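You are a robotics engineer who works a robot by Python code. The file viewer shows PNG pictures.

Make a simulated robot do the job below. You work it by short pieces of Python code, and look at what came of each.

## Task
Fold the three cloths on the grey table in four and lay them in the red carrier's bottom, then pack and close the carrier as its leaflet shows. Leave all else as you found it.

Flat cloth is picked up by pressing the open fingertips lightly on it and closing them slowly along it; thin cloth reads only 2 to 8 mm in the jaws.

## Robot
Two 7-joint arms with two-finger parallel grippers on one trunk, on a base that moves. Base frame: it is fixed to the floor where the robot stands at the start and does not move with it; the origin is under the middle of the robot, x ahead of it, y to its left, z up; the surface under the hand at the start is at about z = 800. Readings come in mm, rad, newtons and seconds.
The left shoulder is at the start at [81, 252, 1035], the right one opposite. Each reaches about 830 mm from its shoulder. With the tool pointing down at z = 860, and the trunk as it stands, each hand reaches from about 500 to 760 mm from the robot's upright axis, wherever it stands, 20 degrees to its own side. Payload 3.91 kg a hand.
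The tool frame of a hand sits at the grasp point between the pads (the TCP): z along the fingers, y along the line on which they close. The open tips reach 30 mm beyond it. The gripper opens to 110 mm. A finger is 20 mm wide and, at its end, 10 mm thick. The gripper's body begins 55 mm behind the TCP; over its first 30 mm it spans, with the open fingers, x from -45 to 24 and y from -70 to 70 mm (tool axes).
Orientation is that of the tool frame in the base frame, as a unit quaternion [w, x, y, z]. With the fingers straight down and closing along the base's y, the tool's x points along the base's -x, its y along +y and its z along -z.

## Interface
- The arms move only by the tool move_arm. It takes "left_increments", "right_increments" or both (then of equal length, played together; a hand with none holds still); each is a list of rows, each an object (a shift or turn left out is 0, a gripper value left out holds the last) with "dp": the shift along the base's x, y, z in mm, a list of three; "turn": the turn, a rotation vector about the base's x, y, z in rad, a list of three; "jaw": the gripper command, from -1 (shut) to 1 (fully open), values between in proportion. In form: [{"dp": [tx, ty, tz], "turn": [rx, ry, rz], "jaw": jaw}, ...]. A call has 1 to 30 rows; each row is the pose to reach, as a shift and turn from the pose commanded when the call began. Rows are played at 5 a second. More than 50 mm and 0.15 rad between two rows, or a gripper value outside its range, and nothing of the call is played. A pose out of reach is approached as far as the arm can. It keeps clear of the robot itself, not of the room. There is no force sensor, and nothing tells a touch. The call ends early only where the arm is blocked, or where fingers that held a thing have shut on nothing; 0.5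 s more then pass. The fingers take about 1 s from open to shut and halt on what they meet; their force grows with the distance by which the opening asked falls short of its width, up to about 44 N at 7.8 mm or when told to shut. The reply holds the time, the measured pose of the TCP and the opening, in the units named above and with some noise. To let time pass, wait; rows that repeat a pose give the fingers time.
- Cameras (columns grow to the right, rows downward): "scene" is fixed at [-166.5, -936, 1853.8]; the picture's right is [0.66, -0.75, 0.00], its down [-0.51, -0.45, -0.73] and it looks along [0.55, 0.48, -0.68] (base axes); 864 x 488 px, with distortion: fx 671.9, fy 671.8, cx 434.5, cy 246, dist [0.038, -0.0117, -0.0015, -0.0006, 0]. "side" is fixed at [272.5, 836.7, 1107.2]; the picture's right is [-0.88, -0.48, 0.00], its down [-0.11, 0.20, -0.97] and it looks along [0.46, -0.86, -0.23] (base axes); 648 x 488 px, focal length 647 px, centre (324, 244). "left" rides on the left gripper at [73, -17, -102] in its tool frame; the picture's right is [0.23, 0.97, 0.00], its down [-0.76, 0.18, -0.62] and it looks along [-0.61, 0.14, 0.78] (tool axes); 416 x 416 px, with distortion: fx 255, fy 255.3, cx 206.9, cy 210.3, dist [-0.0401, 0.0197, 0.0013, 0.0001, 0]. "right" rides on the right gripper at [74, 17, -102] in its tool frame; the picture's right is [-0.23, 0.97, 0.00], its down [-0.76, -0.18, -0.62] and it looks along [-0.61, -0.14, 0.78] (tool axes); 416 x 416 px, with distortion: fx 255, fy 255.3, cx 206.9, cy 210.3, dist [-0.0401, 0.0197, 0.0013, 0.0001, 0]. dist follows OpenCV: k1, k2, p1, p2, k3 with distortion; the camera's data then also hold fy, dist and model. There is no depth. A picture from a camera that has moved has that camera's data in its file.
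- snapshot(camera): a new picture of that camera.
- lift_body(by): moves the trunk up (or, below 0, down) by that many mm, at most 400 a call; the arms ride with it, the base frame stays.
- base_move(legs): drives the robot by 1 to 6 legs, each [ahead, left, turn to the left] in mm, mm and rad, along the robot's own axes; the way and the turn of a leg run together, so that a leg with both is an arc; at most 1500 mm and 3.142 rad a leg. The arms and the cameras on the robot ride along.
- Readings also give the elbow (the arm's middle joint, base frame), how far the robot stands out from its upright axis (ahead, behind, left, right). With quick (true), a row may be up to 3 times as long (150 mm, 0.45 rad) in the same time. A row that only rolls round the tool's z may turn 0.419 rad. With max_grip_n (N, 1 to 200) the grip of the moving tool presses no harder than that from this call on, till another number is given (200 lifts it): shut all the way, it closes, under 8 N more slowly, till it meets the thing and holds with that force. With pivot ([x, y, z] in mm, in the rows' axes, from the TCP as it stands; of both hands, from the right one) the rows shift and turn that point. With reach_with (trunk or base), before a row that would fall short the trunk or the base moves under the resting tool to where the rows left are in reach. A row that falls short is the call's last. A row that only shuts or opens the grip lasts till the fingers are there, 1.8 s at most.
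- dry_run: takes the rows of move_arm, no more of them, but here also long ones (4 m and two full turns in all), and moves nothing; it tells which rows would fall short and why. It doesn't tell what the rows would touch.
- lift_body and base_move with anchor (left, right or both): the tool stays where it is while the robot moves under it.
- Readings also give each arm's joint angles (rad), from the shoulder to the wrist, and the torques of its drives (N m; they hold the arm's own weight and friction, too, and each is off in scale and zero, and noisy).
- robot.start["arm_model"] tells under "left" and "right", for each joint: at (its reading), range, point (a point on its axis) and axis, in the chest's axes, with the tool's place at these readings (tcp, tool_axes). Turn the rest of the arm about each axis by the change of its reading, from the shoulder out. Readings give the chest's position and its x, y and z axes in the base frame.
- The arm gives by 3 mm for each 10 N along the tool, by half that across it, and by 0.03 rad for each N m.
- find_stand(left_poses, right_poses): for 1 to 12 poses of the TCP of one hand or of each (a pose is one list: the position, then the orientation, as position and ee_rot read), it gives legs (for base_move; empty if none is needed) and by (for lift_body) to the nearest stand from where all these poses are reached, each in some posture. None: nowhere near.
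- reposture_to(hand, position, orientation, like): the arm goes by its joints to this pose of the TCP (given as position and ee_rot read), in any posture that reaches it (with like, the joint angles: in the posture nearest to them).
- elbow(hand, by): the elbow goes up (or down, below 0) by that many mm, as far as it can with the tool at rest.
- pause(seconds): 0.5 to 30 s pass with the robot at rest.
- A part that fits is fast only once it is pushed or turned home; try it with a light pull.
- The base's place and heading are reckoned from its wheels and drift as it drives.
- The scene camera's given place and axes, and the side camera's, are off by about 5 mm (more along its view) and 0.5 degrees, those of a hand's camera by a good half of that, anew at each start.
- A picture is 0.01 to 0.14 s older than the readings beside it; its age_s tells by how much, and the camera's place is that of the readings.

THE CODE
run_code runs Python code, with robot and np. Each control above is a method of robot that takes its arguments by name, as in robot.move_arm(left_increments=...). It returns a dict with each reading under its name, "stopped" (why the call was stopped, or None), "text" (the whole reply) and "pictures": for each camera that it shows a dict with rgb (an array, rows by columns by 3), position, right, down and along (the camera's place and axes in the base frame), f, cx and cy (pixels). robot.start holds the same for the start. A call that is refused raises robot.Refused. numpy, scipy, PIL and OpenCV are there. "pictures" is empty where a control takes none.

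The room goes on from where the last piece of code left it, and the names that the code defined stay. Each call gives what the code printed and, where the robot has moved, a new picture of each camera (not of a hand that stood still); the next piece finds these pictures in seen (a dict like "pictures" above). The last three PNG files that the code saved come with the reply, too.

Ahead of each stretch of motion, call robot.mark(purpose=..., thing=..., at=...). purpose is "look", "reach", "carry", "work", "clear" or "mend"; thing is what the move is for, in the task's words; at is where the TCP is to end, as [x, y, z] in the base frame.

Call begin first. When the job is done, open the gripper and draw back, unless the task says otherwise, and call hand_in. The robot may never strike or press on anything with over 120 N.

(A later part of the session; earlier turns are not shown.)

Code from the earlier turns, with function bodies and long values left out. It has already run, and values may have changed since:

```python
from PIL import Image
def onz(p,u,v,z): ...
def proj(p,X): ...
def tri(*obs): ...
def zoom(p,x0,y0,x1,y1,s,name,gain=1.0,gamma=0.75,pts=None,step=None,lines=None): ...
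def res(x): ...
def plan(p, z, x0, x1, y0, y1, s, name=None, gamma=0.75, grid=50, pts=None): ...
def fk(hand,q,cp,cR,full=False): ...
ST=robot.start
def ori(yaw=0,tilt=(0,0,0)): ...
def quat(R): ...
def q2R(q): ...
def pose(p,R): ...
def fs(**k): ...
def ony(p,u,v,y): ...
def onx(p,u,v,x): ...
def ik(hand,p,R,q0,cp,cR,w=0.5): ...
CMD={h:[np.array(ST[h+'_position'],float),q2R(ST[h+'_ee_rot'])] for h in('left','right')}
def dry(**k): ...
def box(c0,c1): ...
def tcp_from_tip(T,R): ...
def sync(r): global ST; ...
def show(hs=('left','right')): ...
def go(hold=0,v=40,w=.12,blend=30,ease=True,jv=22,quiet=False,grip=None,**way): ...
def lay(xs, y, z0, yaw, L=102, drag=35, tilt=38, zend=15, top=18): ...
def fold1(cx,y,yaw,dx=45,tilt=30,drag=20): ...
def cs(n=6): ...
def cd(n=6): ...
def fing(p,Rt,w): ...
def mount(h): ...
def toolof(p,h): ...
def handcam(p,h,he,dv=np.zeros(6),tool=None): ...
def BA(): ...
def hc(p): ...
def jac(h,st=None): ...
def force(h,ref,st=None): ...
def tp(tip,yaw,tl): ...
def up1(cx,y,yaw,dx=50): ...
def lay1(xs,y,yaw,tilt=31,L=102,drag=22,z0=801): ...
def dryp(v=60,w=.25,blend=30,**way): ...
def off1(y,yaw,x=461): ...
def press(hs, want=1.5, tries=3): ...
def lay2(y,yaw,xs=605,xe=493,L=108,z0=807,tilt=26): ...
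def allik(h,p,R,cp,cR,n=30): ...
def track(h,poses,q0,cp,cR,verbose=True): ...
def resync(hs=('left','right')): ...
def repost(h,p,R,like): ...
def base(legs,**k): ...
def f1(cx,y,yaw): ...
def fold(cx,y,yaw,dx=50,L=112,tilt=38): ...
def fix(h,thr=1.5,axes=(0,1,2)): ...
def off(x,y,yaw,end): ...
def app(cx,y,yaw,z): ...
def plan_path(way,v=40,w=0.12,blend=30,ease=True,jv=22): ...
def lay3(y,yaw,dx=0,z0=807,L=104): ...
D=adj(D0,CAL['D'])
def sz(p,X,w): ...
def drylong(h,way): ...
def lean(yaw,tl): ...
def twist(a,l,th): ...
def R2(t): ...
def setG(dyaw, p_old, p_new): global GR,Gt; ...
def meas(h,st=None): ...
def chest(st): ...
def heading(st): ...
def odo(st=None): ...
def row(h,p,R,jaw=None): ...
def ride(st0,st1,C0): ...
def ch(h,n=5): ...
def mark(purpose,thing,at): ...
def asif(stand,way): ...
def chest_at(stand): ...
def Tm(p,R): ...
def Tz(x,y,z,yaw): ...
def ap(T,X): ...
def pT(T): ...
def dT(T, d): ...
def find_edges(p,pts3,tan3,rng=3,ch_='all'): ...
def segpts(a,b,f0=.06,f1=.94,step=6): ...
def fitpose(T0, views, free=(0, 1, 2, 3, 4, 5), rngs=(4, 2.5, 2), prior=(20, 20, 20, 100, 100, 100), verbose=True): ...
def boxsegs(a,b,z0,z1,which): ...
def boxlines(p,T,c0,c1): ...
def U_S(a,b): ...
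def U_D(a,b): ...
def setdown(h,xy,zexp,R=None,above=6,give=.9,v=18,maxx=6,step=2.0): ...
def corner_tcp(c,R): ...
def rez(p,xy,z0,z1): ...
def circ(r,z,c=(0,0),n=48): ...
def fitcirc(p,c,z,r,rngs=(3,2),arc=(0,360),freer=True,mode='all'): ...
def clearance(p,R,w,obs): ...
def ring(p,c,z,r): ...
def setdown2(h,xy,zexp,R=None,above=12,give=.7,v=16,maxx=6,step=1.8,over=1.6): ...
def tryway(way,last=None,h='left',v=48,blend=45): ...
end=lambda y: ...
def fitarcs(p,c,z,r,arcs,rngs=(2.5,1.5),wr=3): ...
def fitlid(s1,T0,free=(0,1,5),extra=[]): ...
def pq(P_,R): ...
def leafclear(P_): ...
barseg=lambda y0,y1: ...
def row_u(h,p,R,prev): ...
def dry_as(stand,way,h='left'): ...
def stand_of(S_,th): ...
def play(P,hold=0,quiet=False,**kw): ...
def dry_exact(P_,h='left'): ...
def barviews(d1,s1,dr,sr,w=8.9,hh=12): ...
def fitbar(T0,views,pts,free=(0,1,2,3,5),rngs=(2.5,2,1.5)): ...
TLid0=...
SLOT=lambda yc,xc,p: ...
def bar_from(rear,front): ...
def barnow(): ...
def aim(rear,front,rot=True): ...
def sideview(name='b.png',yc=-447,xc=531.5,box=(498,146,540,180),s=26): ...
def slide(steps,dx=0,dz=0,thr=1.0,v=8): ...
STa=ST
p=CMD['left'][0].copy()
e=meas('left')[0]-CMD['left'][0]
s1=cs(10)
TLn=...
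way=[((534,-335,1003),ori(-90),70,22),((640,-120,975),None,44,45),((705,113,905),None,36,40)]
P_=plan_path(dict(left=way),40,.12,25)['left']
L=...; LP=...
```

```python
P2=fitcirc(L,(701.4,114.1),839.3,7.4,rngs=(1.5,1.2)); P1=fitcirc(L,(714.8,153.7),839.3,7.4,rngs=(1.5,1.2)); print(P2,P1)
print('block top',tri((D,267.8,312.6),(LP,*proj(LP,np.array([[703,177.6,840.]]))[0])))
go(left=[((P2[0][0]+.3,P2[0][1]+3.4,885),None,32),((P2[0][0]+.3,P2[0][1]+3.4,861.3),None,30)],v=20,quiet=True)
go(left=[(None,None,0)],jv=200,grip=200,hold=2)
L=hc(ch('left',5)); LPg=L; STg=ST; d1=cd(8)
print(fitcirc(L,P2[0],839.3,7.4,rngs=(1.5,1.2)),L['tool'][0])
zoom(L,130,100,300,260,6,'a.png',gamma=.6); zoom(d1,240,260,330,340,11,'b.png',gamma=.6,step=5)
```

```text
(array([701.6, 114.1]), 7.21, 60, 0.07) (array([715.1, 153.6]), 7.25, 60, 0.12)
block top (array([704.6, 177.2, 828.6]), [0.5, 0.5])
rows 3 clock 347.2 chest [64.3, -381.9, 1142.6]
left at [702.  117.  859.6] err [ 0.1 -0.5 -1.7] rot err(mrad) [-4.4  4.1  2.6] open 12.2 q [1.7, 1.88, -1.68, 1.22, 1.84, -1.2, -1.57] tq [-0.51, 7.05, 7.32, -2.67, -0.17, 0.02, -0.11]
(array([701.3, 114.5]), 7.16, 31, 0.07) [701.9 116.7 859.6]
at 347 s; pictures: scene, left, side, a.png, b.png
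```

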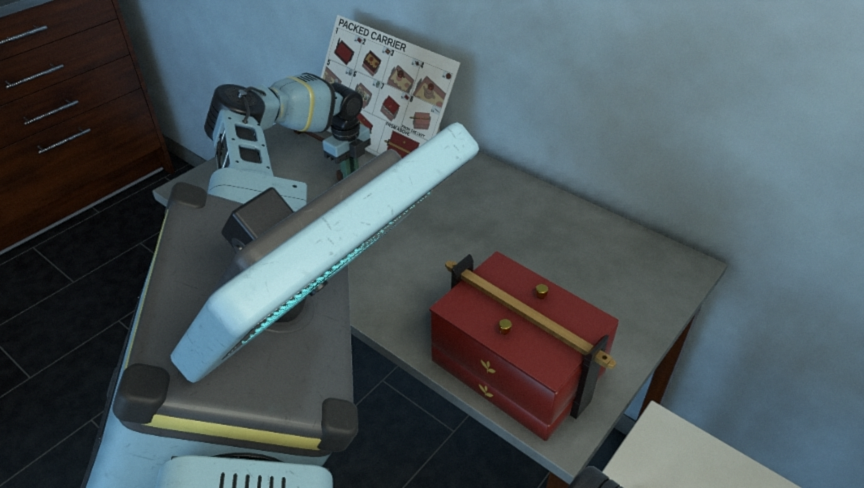

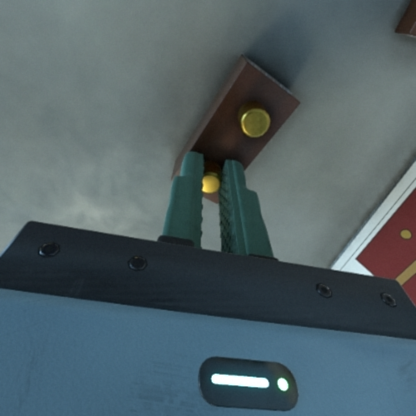

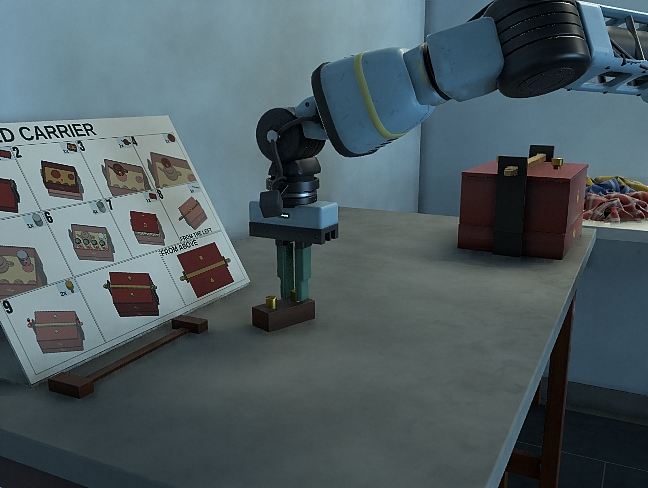

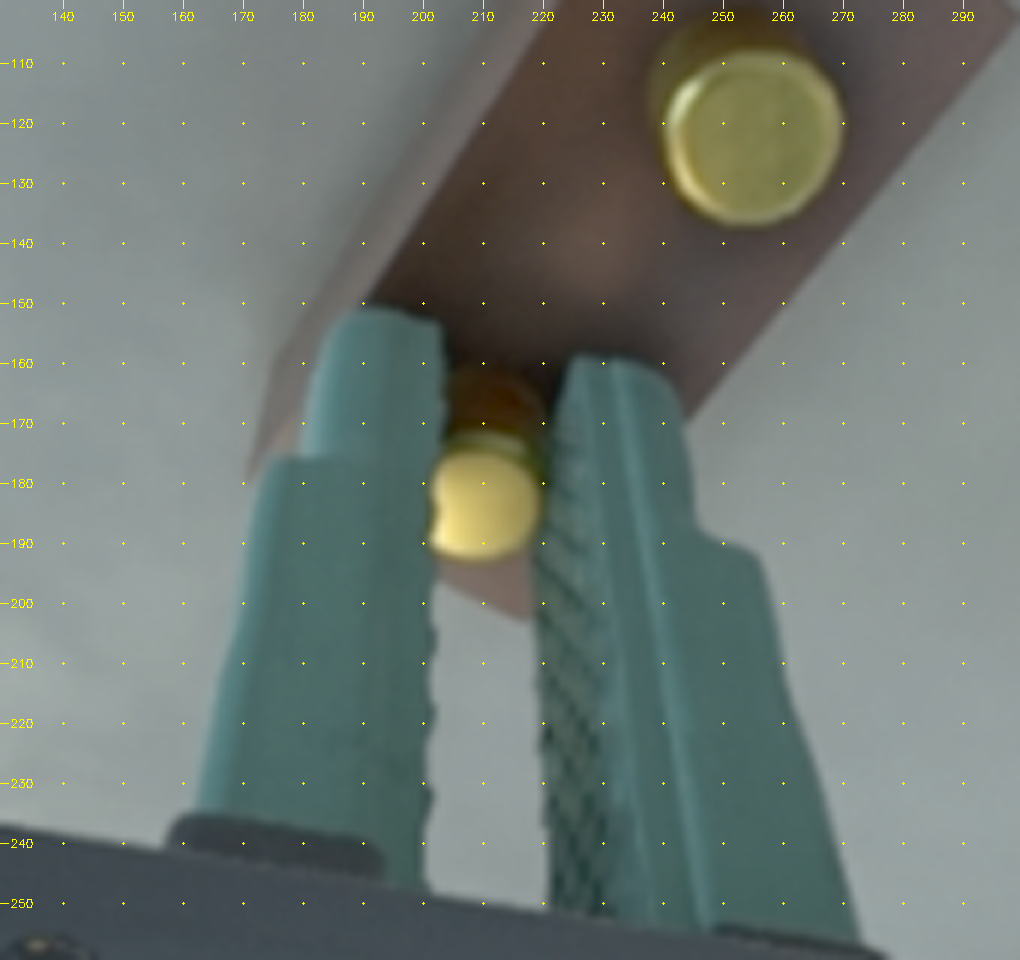

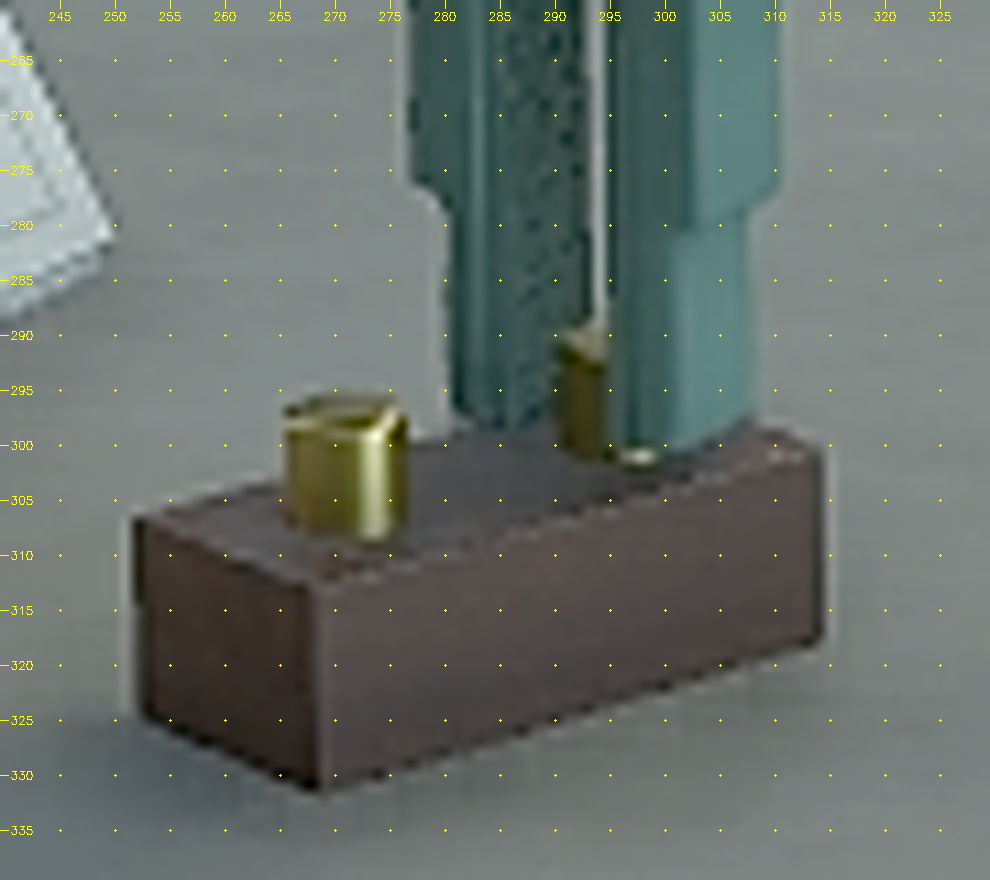

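```python
mark('carry','first pin',(532.5,-363,998))
p=CMD['left'][0].copy()
go(left=[(p+[0,0,12],None,None,5),(p+[0,0,40],None,None,10)],blend=4)
L=hc(ch('left',6)); d1=cd(12); LP2=L; DP2=d1
zoom(L,170,120,260,210,10,'a.png',gamma=.6,step=5); zoom(d1,240,240,330,340,10,'b.png',gamma=.6,step=5)
```

```text
rows 7 clock 348.9 chest [64.3, -381.9, 1142.3]
left at [701.3 116.6 899.8] err [-0.6 -0.8 -1.5] rot err(mrad) [-4.4  4.1  2.6] open 12.2 q [1.72, 1.92, -1.57, 1.26, 1.78, -1.32, -1.54] tq [-1.25, 6.72, 7.75, -2.47, -0.23, -0.01, -0.09]
at 349 s; pictures: scene, left, side, a.png, b.png
```

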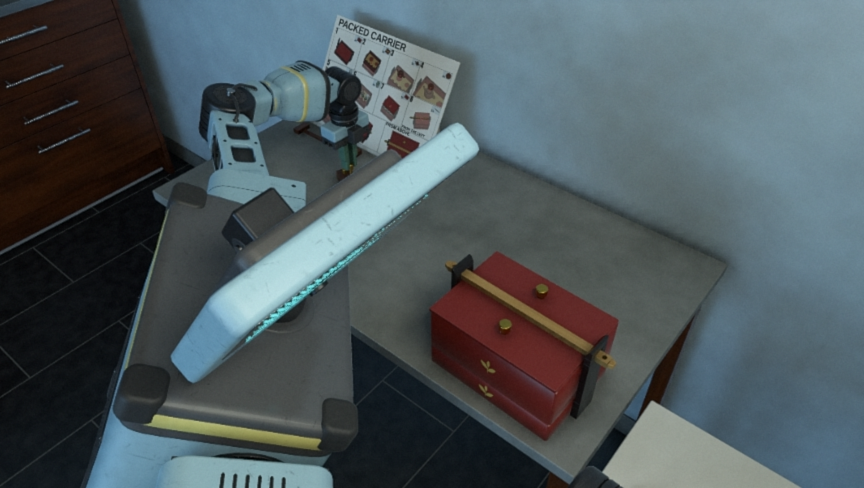

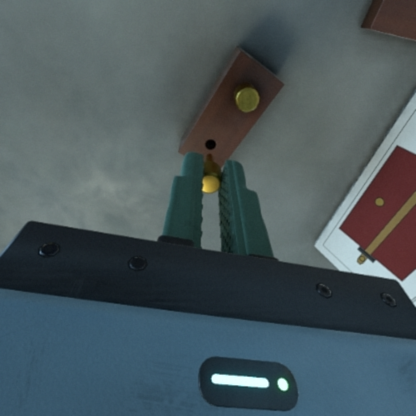

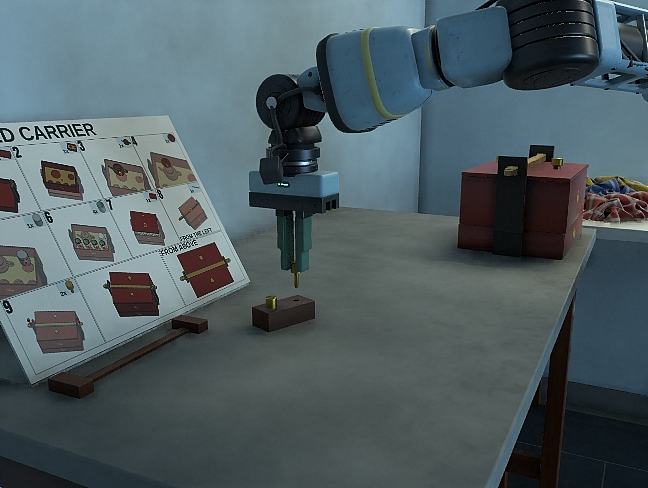

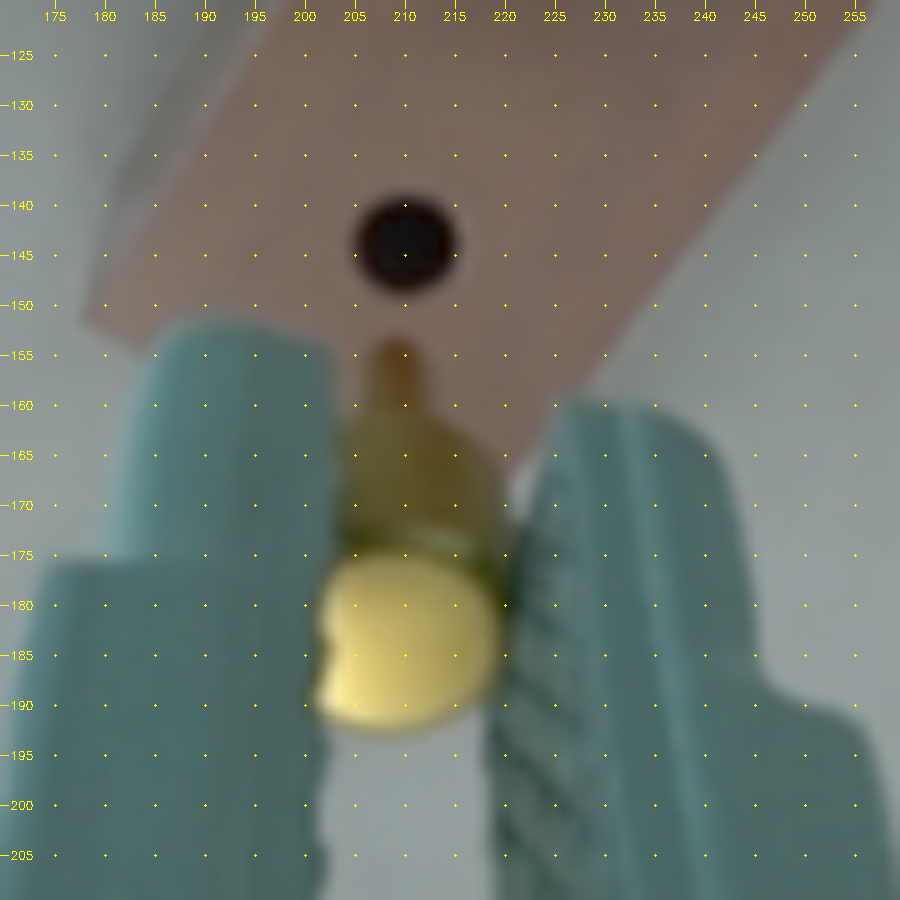

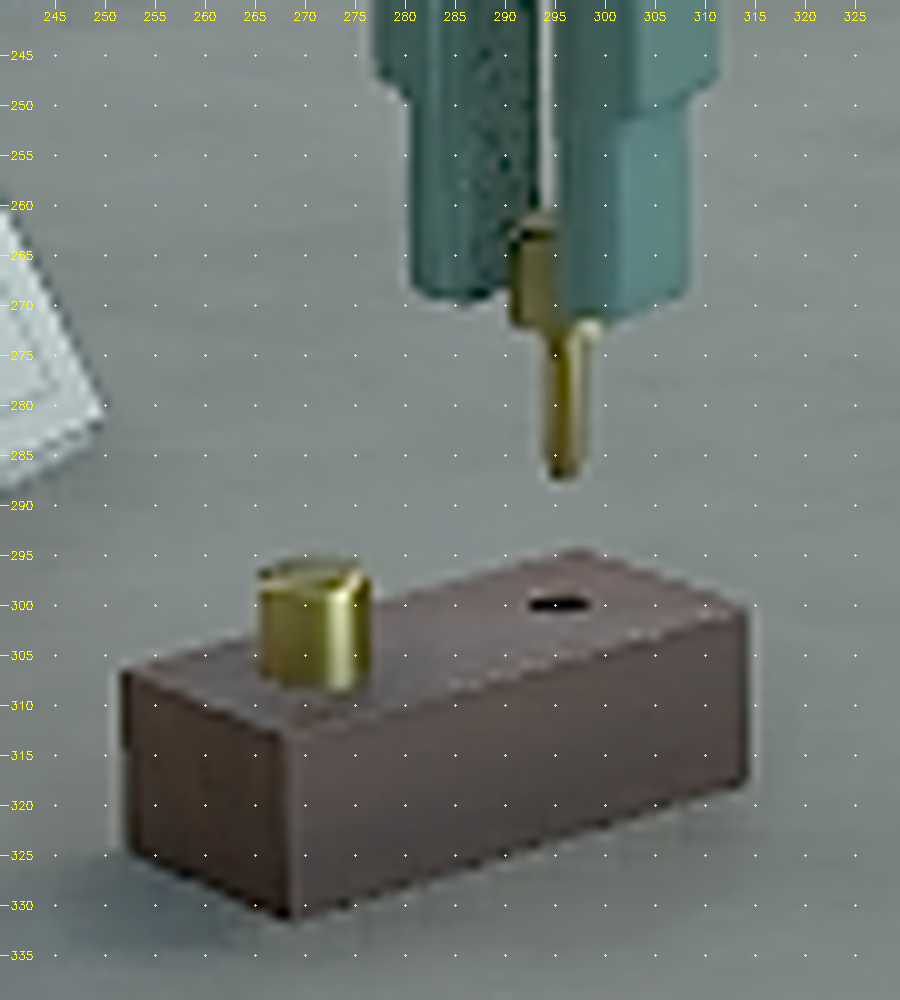

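```python
hb=fitcirc(LP2,onz(LP2,210.2,143.9,826)[:2],826,3.8,rngs=(1.5,1.2)); print('block hole',hb,'side',ony(DP2,295.5,300,111.6),'tip side',ony(DP2,296,287.2,111.6))
tipw=onz(LP2,209.1,155.3,845.5); print('tip',tipw,'head',fitcirc(LP2,(700.9,114),879.5,7.2,rngs=(1.5,1.2)),LP2['tool'][0])
TIP=ap(np.linalg.inv(Tm(*LP2['tool'])),[tipw])[0]; print(TIP)
way=[((690,80,945),None,None,30),((600,-200,1045),None,None,45),((533.3,-362.5,1048),None,None,35),((533.3,-362.5,1032),None,None,12)]
P_=plan_path(dict(left=way),40,.12,30)['left']; print([tuple(np.round(p[0]).astype(int).tolist()) for p in P_])
if dry_exact(P_+[(np.array([533.3,-362.5,998.]),ori(-90))]):
    go(left=way,blend=30)
    L=hc(ch('left',6)); LH1=L; tip=ap(Tm(*L['tool']),[TIP])[0]
    h=fitcirc(L,(532.5,-365.7),967,3.9,rngs=(2,1.5,1.2)); print('hole',h,'tip',tip)
    zoom(L,170,110,260,210,10,'a.png',gamma=.5,step=5,lines=[ring(L,h[0],967,h[1]),proj(L,np.array([tip,tip-[0,0,tip[2]-967]]))])
    d1=cd(12); zoom(d1,485,130,535,185,18,'b.png',gamma=.5,step=5)
```

```text
block hole (array([701.6, 113.8]), 3.66, 60, 0.02) side [703.  111.6 826.7] tip side [702.  111.6 845.1]
tip [700.7 114.2 845.5] head (array([700.3, 114.2]), 7.01, 30, 0.06) [701.1 116.5 899.9]
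[-2.  -0.3 54.4]
[(699, 108, 912), (693, 90, 933), (684, 63, 951), (672, 24, 965), (660, -14, 979), (647, -53, 992), (635, -91, 1006), (623, -130, 1020), (610, -168, 1034), (598, -205, 1044), (585, -236, 1046), (572, -267, 1046), (560, -298, 1047), (547, -329, 1047), (536, -356, 1046), (533, -362, 1038), (533, -362, 1032)]
every row is in reach
rows 17 clock 352.7 chest [64.6, -382.1, 1140.8]
left at [ 533.1 -363.1 1030.4] err [-0.2 -0.6 -1.6] rot err(mrad) [-7.2  4.   4.1] open 12.2 q [1.85, 1.19, -1.03, 2.23, 1.74, -1.89, 0.2] tq [9.38, 2.15, 7.13, -1.52, -0.25, 0.1, -0.15]
hole (array([ 532.3, -366.2]), 4.0, 44, 0.04) tip [ 532.6 -365.6  976.3]
at 353 s; pictures: scene, left, side, a.png, b.png
```

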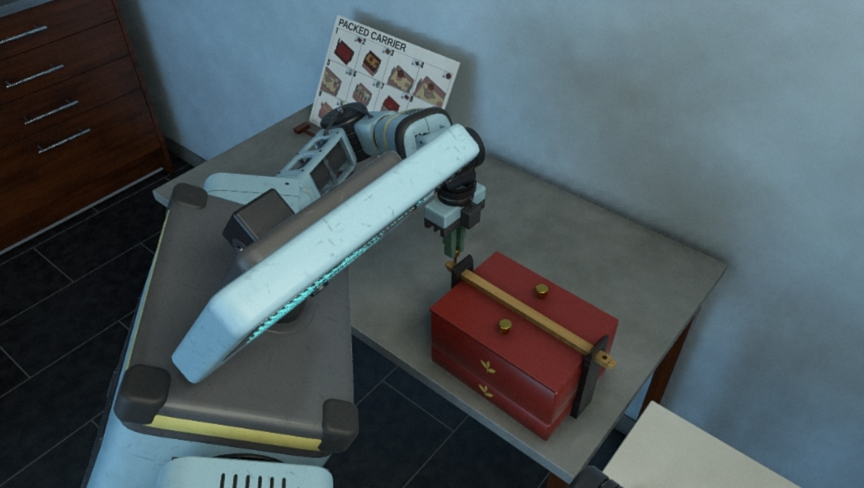

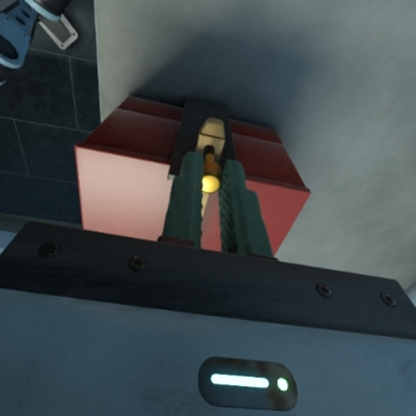

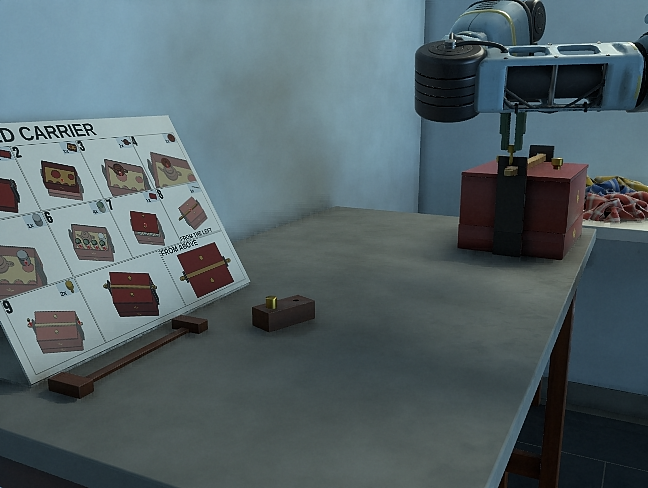

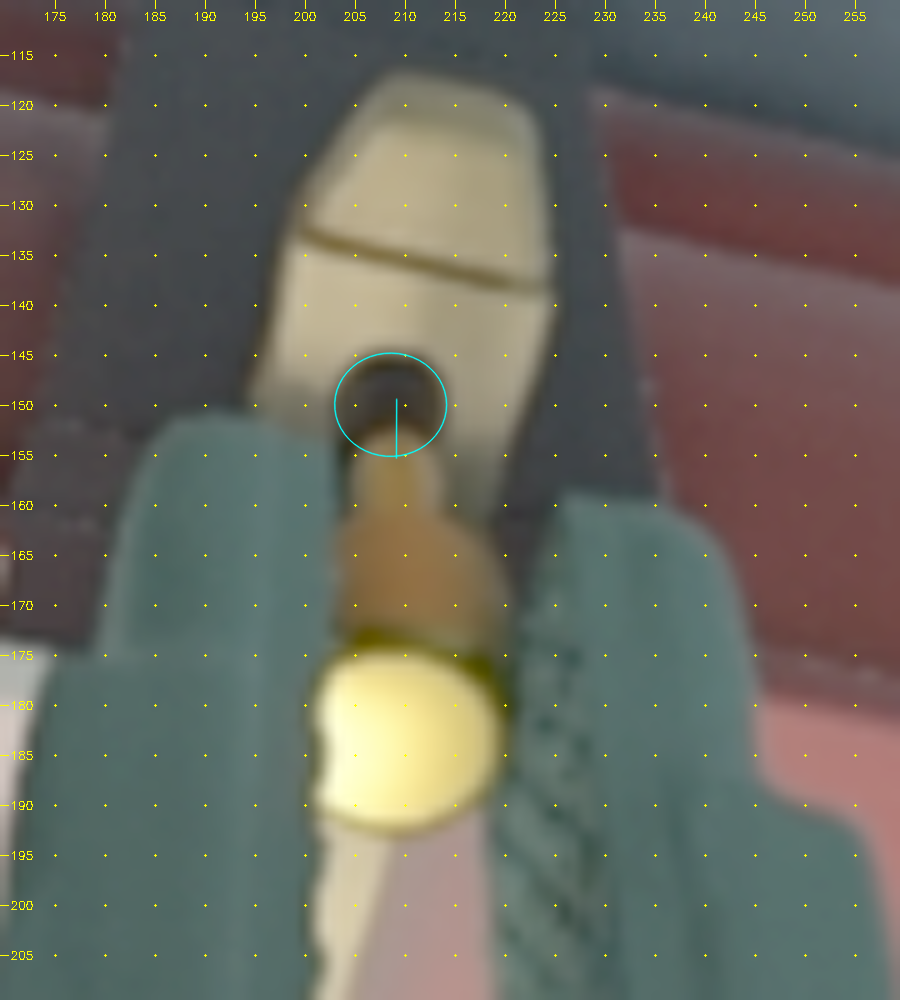

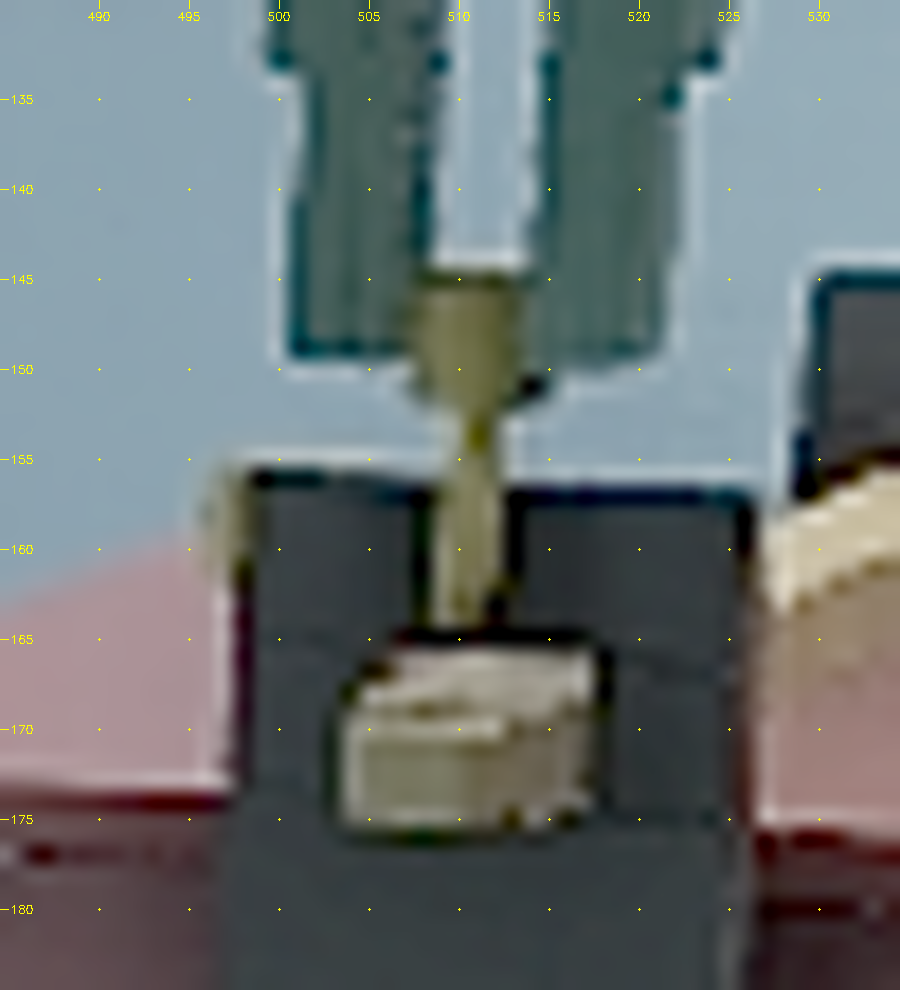

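```python
mark('work','first pin',(533,-363,1000))
STa=ST
go(left=[((533.0,-363.0,1025),None,None,6),((533.0,-363.0,1018),None,None,4)],blend=2)
e=meas('left')[0]-CMD['left'][0]
if e[2]<-.7:
    dz=setdown2('left',(533.0,-363.0),999.8,above=4,v=6,give=1.2,over=2.2,step=2); print(force('left',STa))
L=hc(ch('left',4)); d1=cd(12); s1=cs(8)
zoom(L,150,110,280,230,7,'a.png',gamma=.5,step=5); zoom(d1,485,140,535,190,18,'b.png',gamma=.5,step=5); zoom(s1,425,235,495,295,14,'c.png',gamma=.55,step=5)
```

```text
rows 4 clock 353.9 chest [64.6, -382.1, 1140.8]
left at [ 533.2 -363.7 1016.1] err [ 0.2 -0.7 -1.9] rot err(mrad) [-7.2  4.   2.6] open 12.2 q [1.81, 1.2, -1.04, 2.24, 1.7, -1.86, 0.19] tq [9.16, 2.32, 7.33, -1.23, -0.16, 0.08, -0.03]
z 1000.8 err [-0.2 -0.8  1.3] e0 -1.9
left at [ 532.8 -363.8 1000.8] err [-0.2 -0.8  1.3] rot err(mrad) [-8.6  2.6  4.1] open 12.2 q [1.78, 1.21, -1.06, 2.25, 1.66, -1.82, 0.18] tq [6.24, 2.87, 5.41, -0.61, -0.24, 0.19, -0.17]
(array([ 1.3, -2.4,  7.2]), 8.3)
at 355 s; pictures: scene, left, side, a.png, b.png, c.png
```

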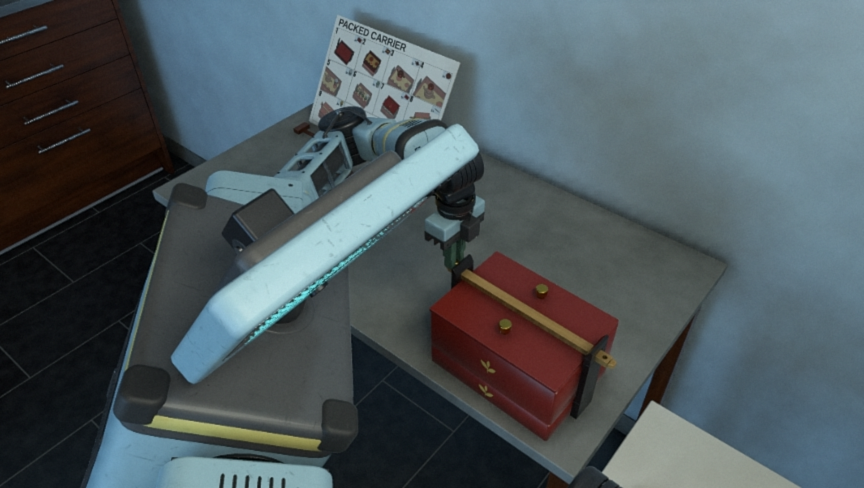

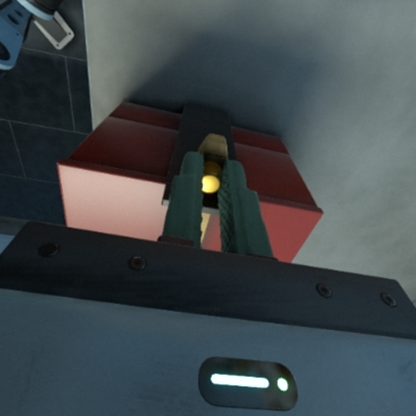

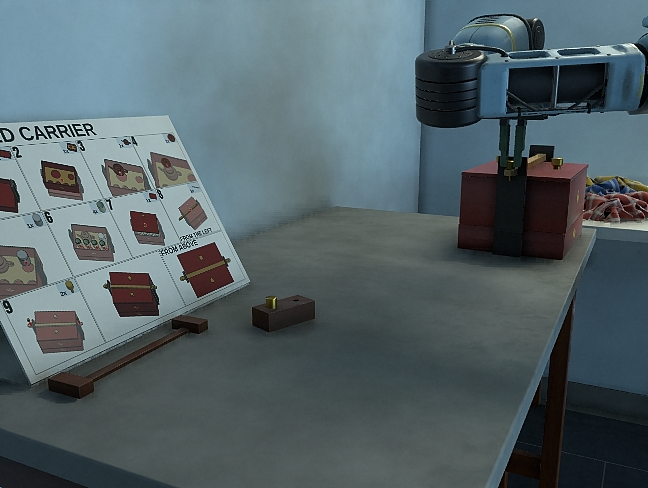

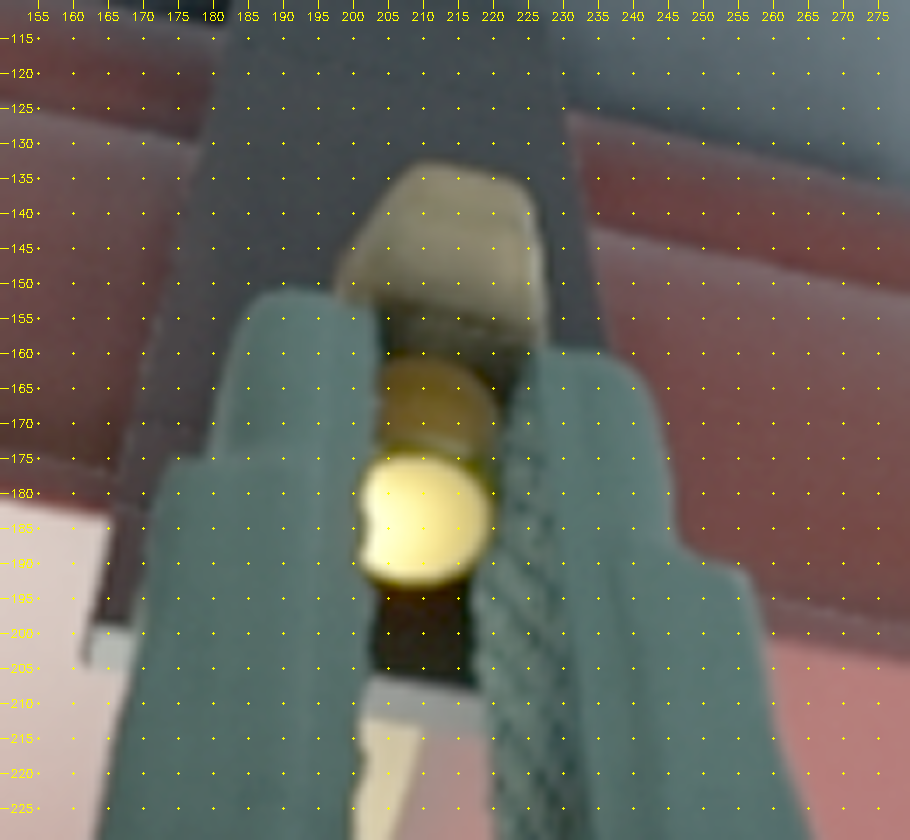

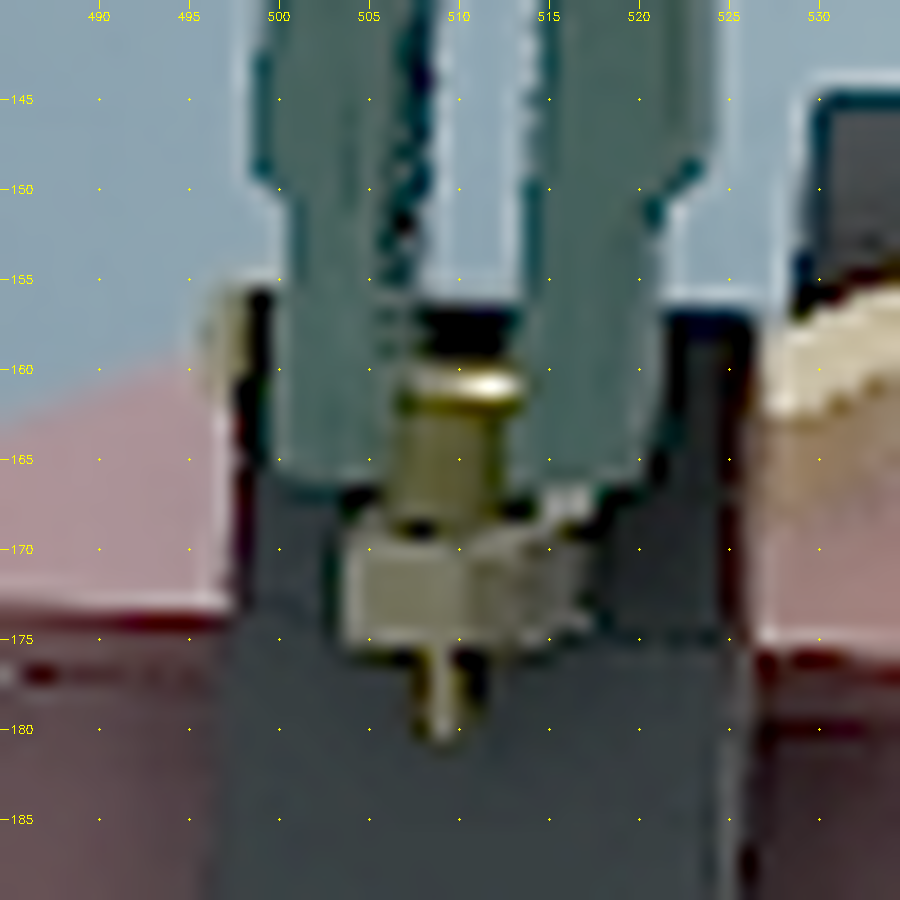

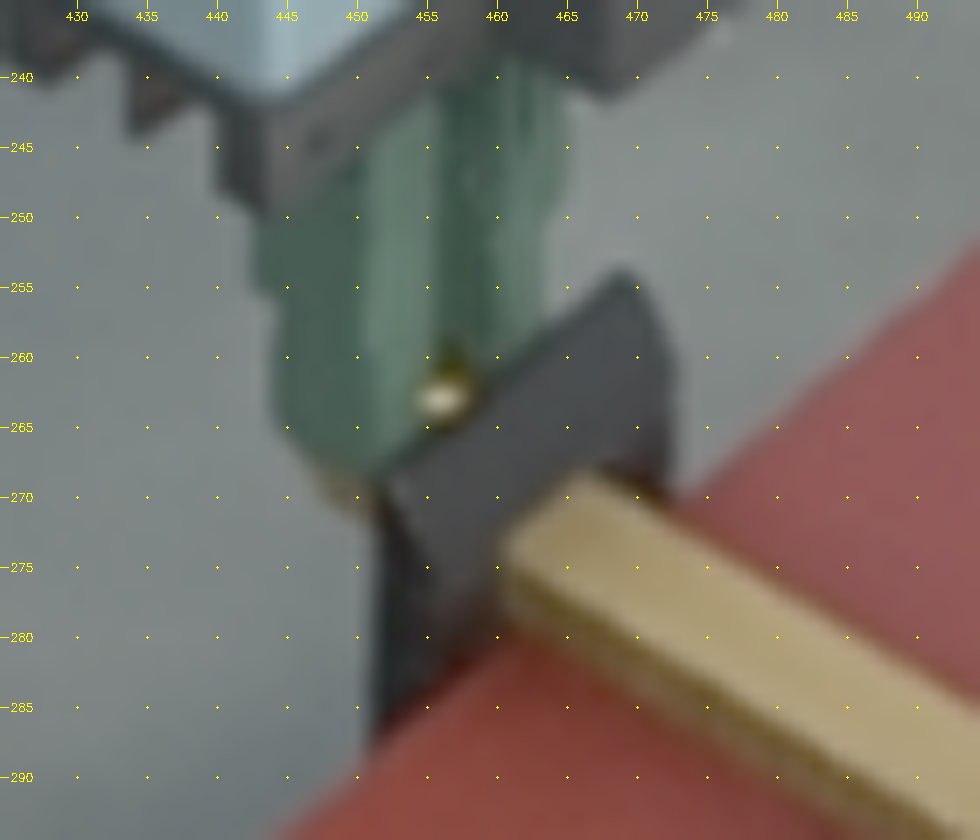

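```python
d0=d1; p=CMD['left'][0].copy()
go(left=[(p-[0,0,6],None)],v=3); print(force('left',STa)); dA=cd(12)
go(left=[((p[0],p[1],1000.8+1.9+2.5),None)],v=6); print(force('left',STa)); dB=cd(12); LB2=hc(ch('left',4))
def side2(ims,box,s,name):
    out=[]
    for im in ims:
        zoom(im,*box,s,'tmp.jpg',gamma=.5,step=5); out.append(np.array(Image.open('tmp.jpg')))
    Image.fromarray(np.hstack(out)).save(name)
side2([d0,dA,dB],(497,150,527,187),14,'b.png')
zoom(LB2,150,110,280,230,7,'a.png',gamma=.5,step=10)
```

```text
rows 2 clock 355.8 chest [63.3, -381.9, 1141.2]
left at [ 532.7 -363.6 1000.5] err [-0.3 -0.6  7. ] rot err(mrad) [-11.3  -0.3   4.1] open 12.2 q [1.77, 1.21, -1.06, 2.25, 1.66, -1.82, 0.18] tq [1.78, 2.42, 1.34, -0.23, -0.27, 0.35, -0.14]
(array([ 1.5, -1.8, 21.5]), 22.5)
rows 2 clock 356.7 chest [64.7, -382.2, 1141.0]
left at [ 532.9 -363.5 1003. ] err [-0.1 -0.5 -2.2] rot err(mrad) [-7.2  4.   4.1] open 12.2 q [1.78, 1.21, -1.05, 2.25, 1.67, -1.83, 0.18] tq [10.14, 2.12, 7.86, -1.36, -0.04, -0.06, -0.06]
(array([ 1. , -0.5, -2.9]), -2.5)
at 357 s; pictures: scene, side, b.png, a.png
```

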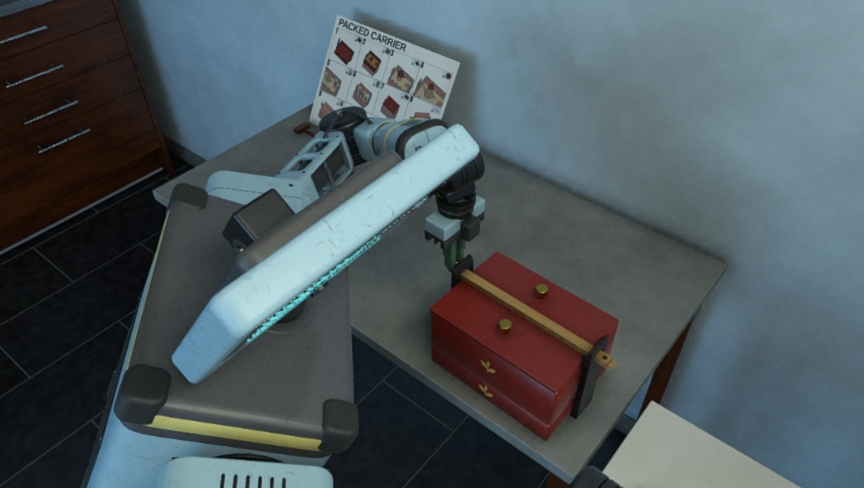

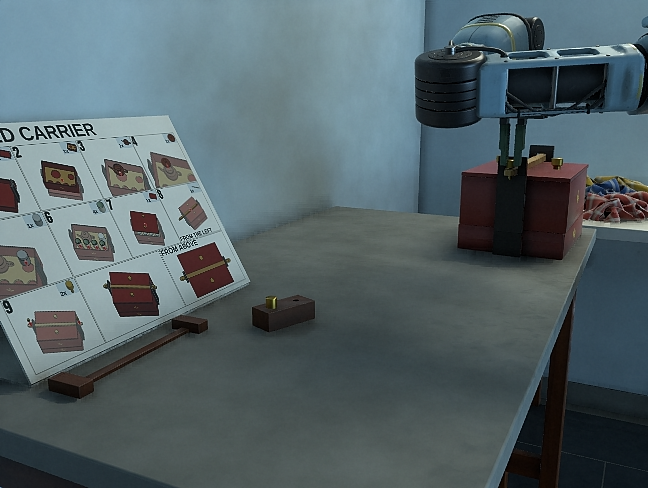

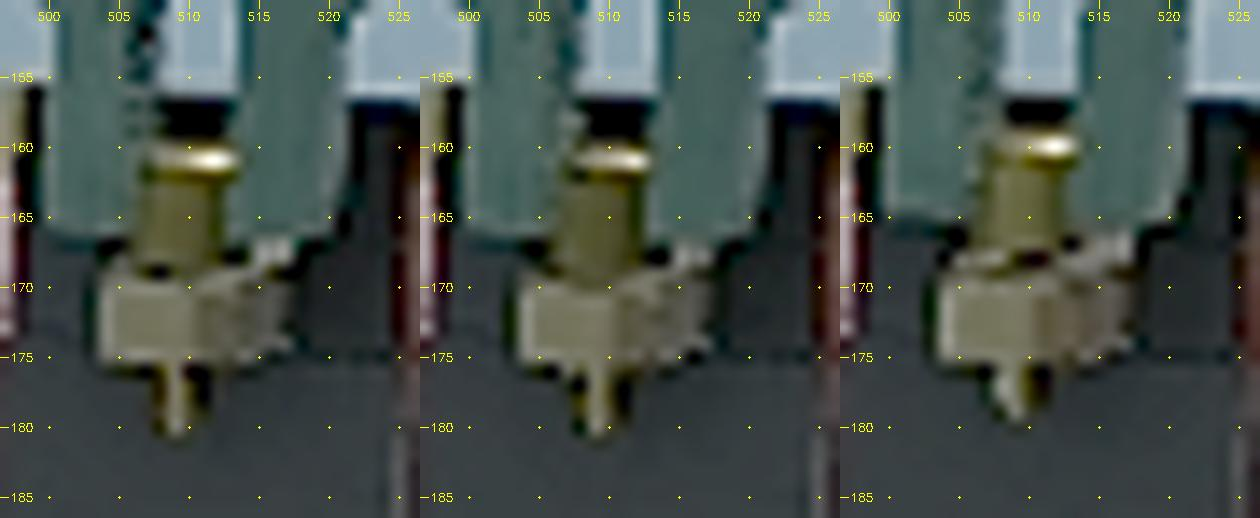

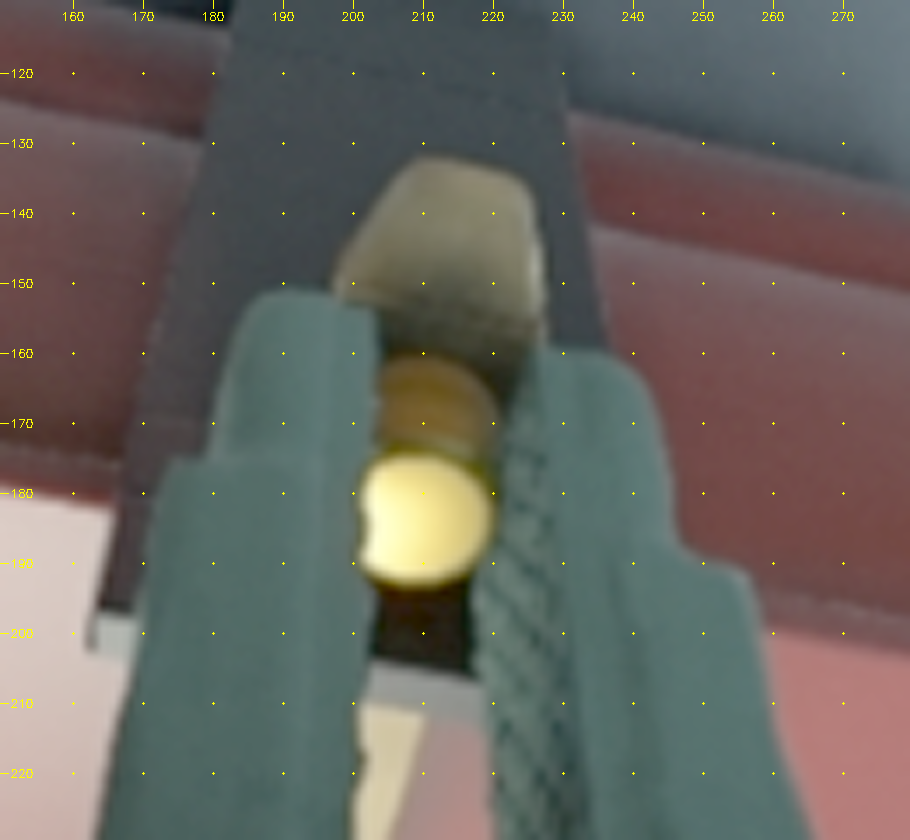

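```python
p=CMD['left'][0].copy()
go(left=[((p[0],p[1],1002.6),None,None,3),((p[0],p[1],1002.6-15),None,None,4)],blend=0); print(force('left',STa)); dA=cd(12); sA=cs(6)
go(left=[((p[0],p[1],1002.6+2.0),None)],v=7); print(force('left',STa)); dB=cd(12)
side2([d0,dA,dB],(497,150,527,187),14,'b.png')
_=fitpose(TLn,[(sA,boxsegs(99.2,134,-7,0,[('tf',.03,.97),('tl',.03,.2),('tl',.85,.95)]),'red')],free=(0,1,5),rngs=(3,2))
```

```text
rows 6 clock 358.2 chest [63.0, -381.7, 1141.1]
left at [ 532.7 -363.8  996.7] err [-0.3 -0.8  9.1] rot err(mrad) [-15.5  -1.8   6.9] open 13.3 q [1.76, 1.22, -1.05, 2.26, 1.65, -1.81, 0.18] tq [1.29, 2.31, 0.06, -0.69, -0.22, 0.3, -0.13]
(array([ 0.5, -1.3, 24.7]), 25.3)
rows 4 clock 359.3 chest [64.5, -382.2, 1141.0]
left at [ 532.8 -363.4 1003. ] err [-0.2 -0.4 -1.6] rot err(mrad) [-7.2  4.   4.1] open 12.9 q [1.77, 1.21, -1.04, 2.25, 1.67, -1.83, 0.18] tq [9.78, 2.44, 7.26, -1.58, -0.08, -0.1, -0.09]
(array([ 0.1, -1. , -1.3]), -0.9)
fit ([530.5, -525.4, 952.0], [0.0, 0.0, 0.18]) shift [-0.  -0.   0.   0.   0.   0.2] edge residuals [(41, 0.01), (5, 0.01), (3, -0.03)]
at 359 s; pictures: scene, side, b.png
```

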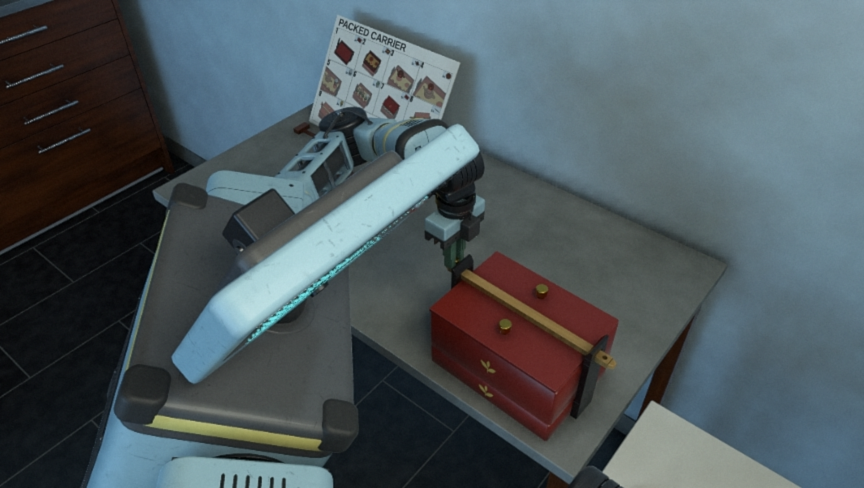

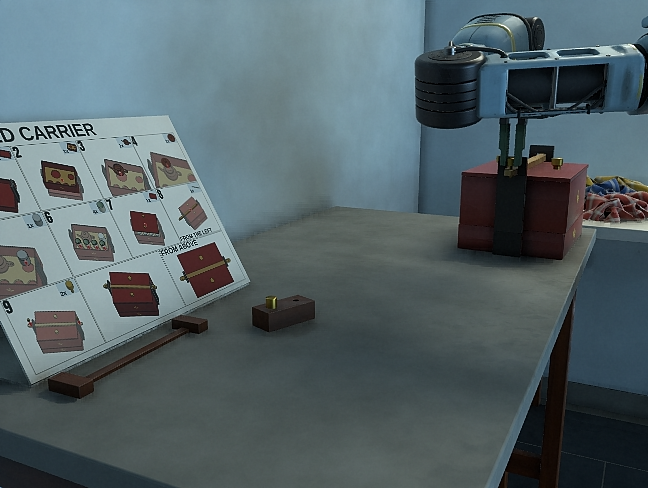

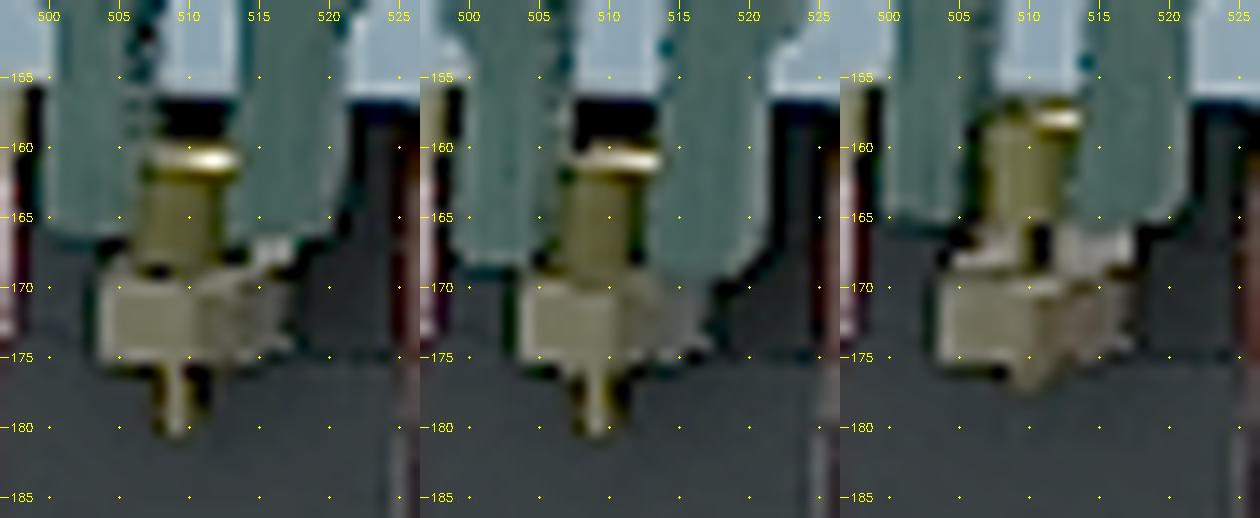

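```python
p=CMD['left'][0].copy()
go(left=[((p[0],p[1],998.6),None,None,4)],quiet=True)
mark('clear','first pin',(533,-350,1040))
go(left=[(None,None,30)],jv=200,hold=1,quiet=True)
way=[((533,-360,1030),None,30,15),((560,-290,1035),None,None,35),((650,-90,985),None,32,45),((715.2,151,903),None,32,40)]
P_=plan_path(dict(left=way),40,.12,20)['left']; print([tuple(np.round(p[0]).astype(int).tolist()) for p in P_])
if dry_exact(P_+[(np.array([715,151,858.]),ori(-90))]):
    mark('reach','second pin',(715,151,859))
    go(left=way,blend=20)
    L=hc(ch('left',6)); P1=fitcirc(L,(715.1,153.6),839.3,7.3,rngs=(2,1.5,1.2)); print(P1)
    zoom(L,150,90,280,210,7,'a.png',gamma=.6,lines=[ring(L,P1[0],839.3,P1[1])])
    d1=cd(12); s1=cs(10); zoom(d1,490,135,575,190,13,'b.png',gamma=.5,step=5); zoom(s1,420,230,640,400,5,'c.png',gamma=.6)
```

```text
[(533, -362, 1006), (533, -361, 1021), (538, -347, 1031), (550, -316, 1033), (564, -282, 1033), (581, -243, 1023), (599, -203, 1013), (617, -163, 1003), (635, -124, 993), (651, -85, 983), (661, -48, 971), (671, -12, 959), (681, 24, 946), (691, 60, 934), (700, 97, 922), (710, 133, 909), (715, 151, 903)]
every row is in reach
rows 17 clock 364.7 chest [64.4, -382.0, 1142.1]
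left at [715.  150.8 901.4] err [-0.2 -0.2 -1.6] rot err(mrad) [-2.9  2.7  1.2] open 29.9 q [1.7, 1.86, -1.57, 1.05, 1.83, -1.34, -1.69] tq [-1.2, 7.74, 7.17, -2.49, -0.27, 0.08, -0.09]
(array([715.1, 153.9]), 7.2, 60, 0.07)
at 365 s; pictures: scene, left, side, a.png, b.png, c.png
```

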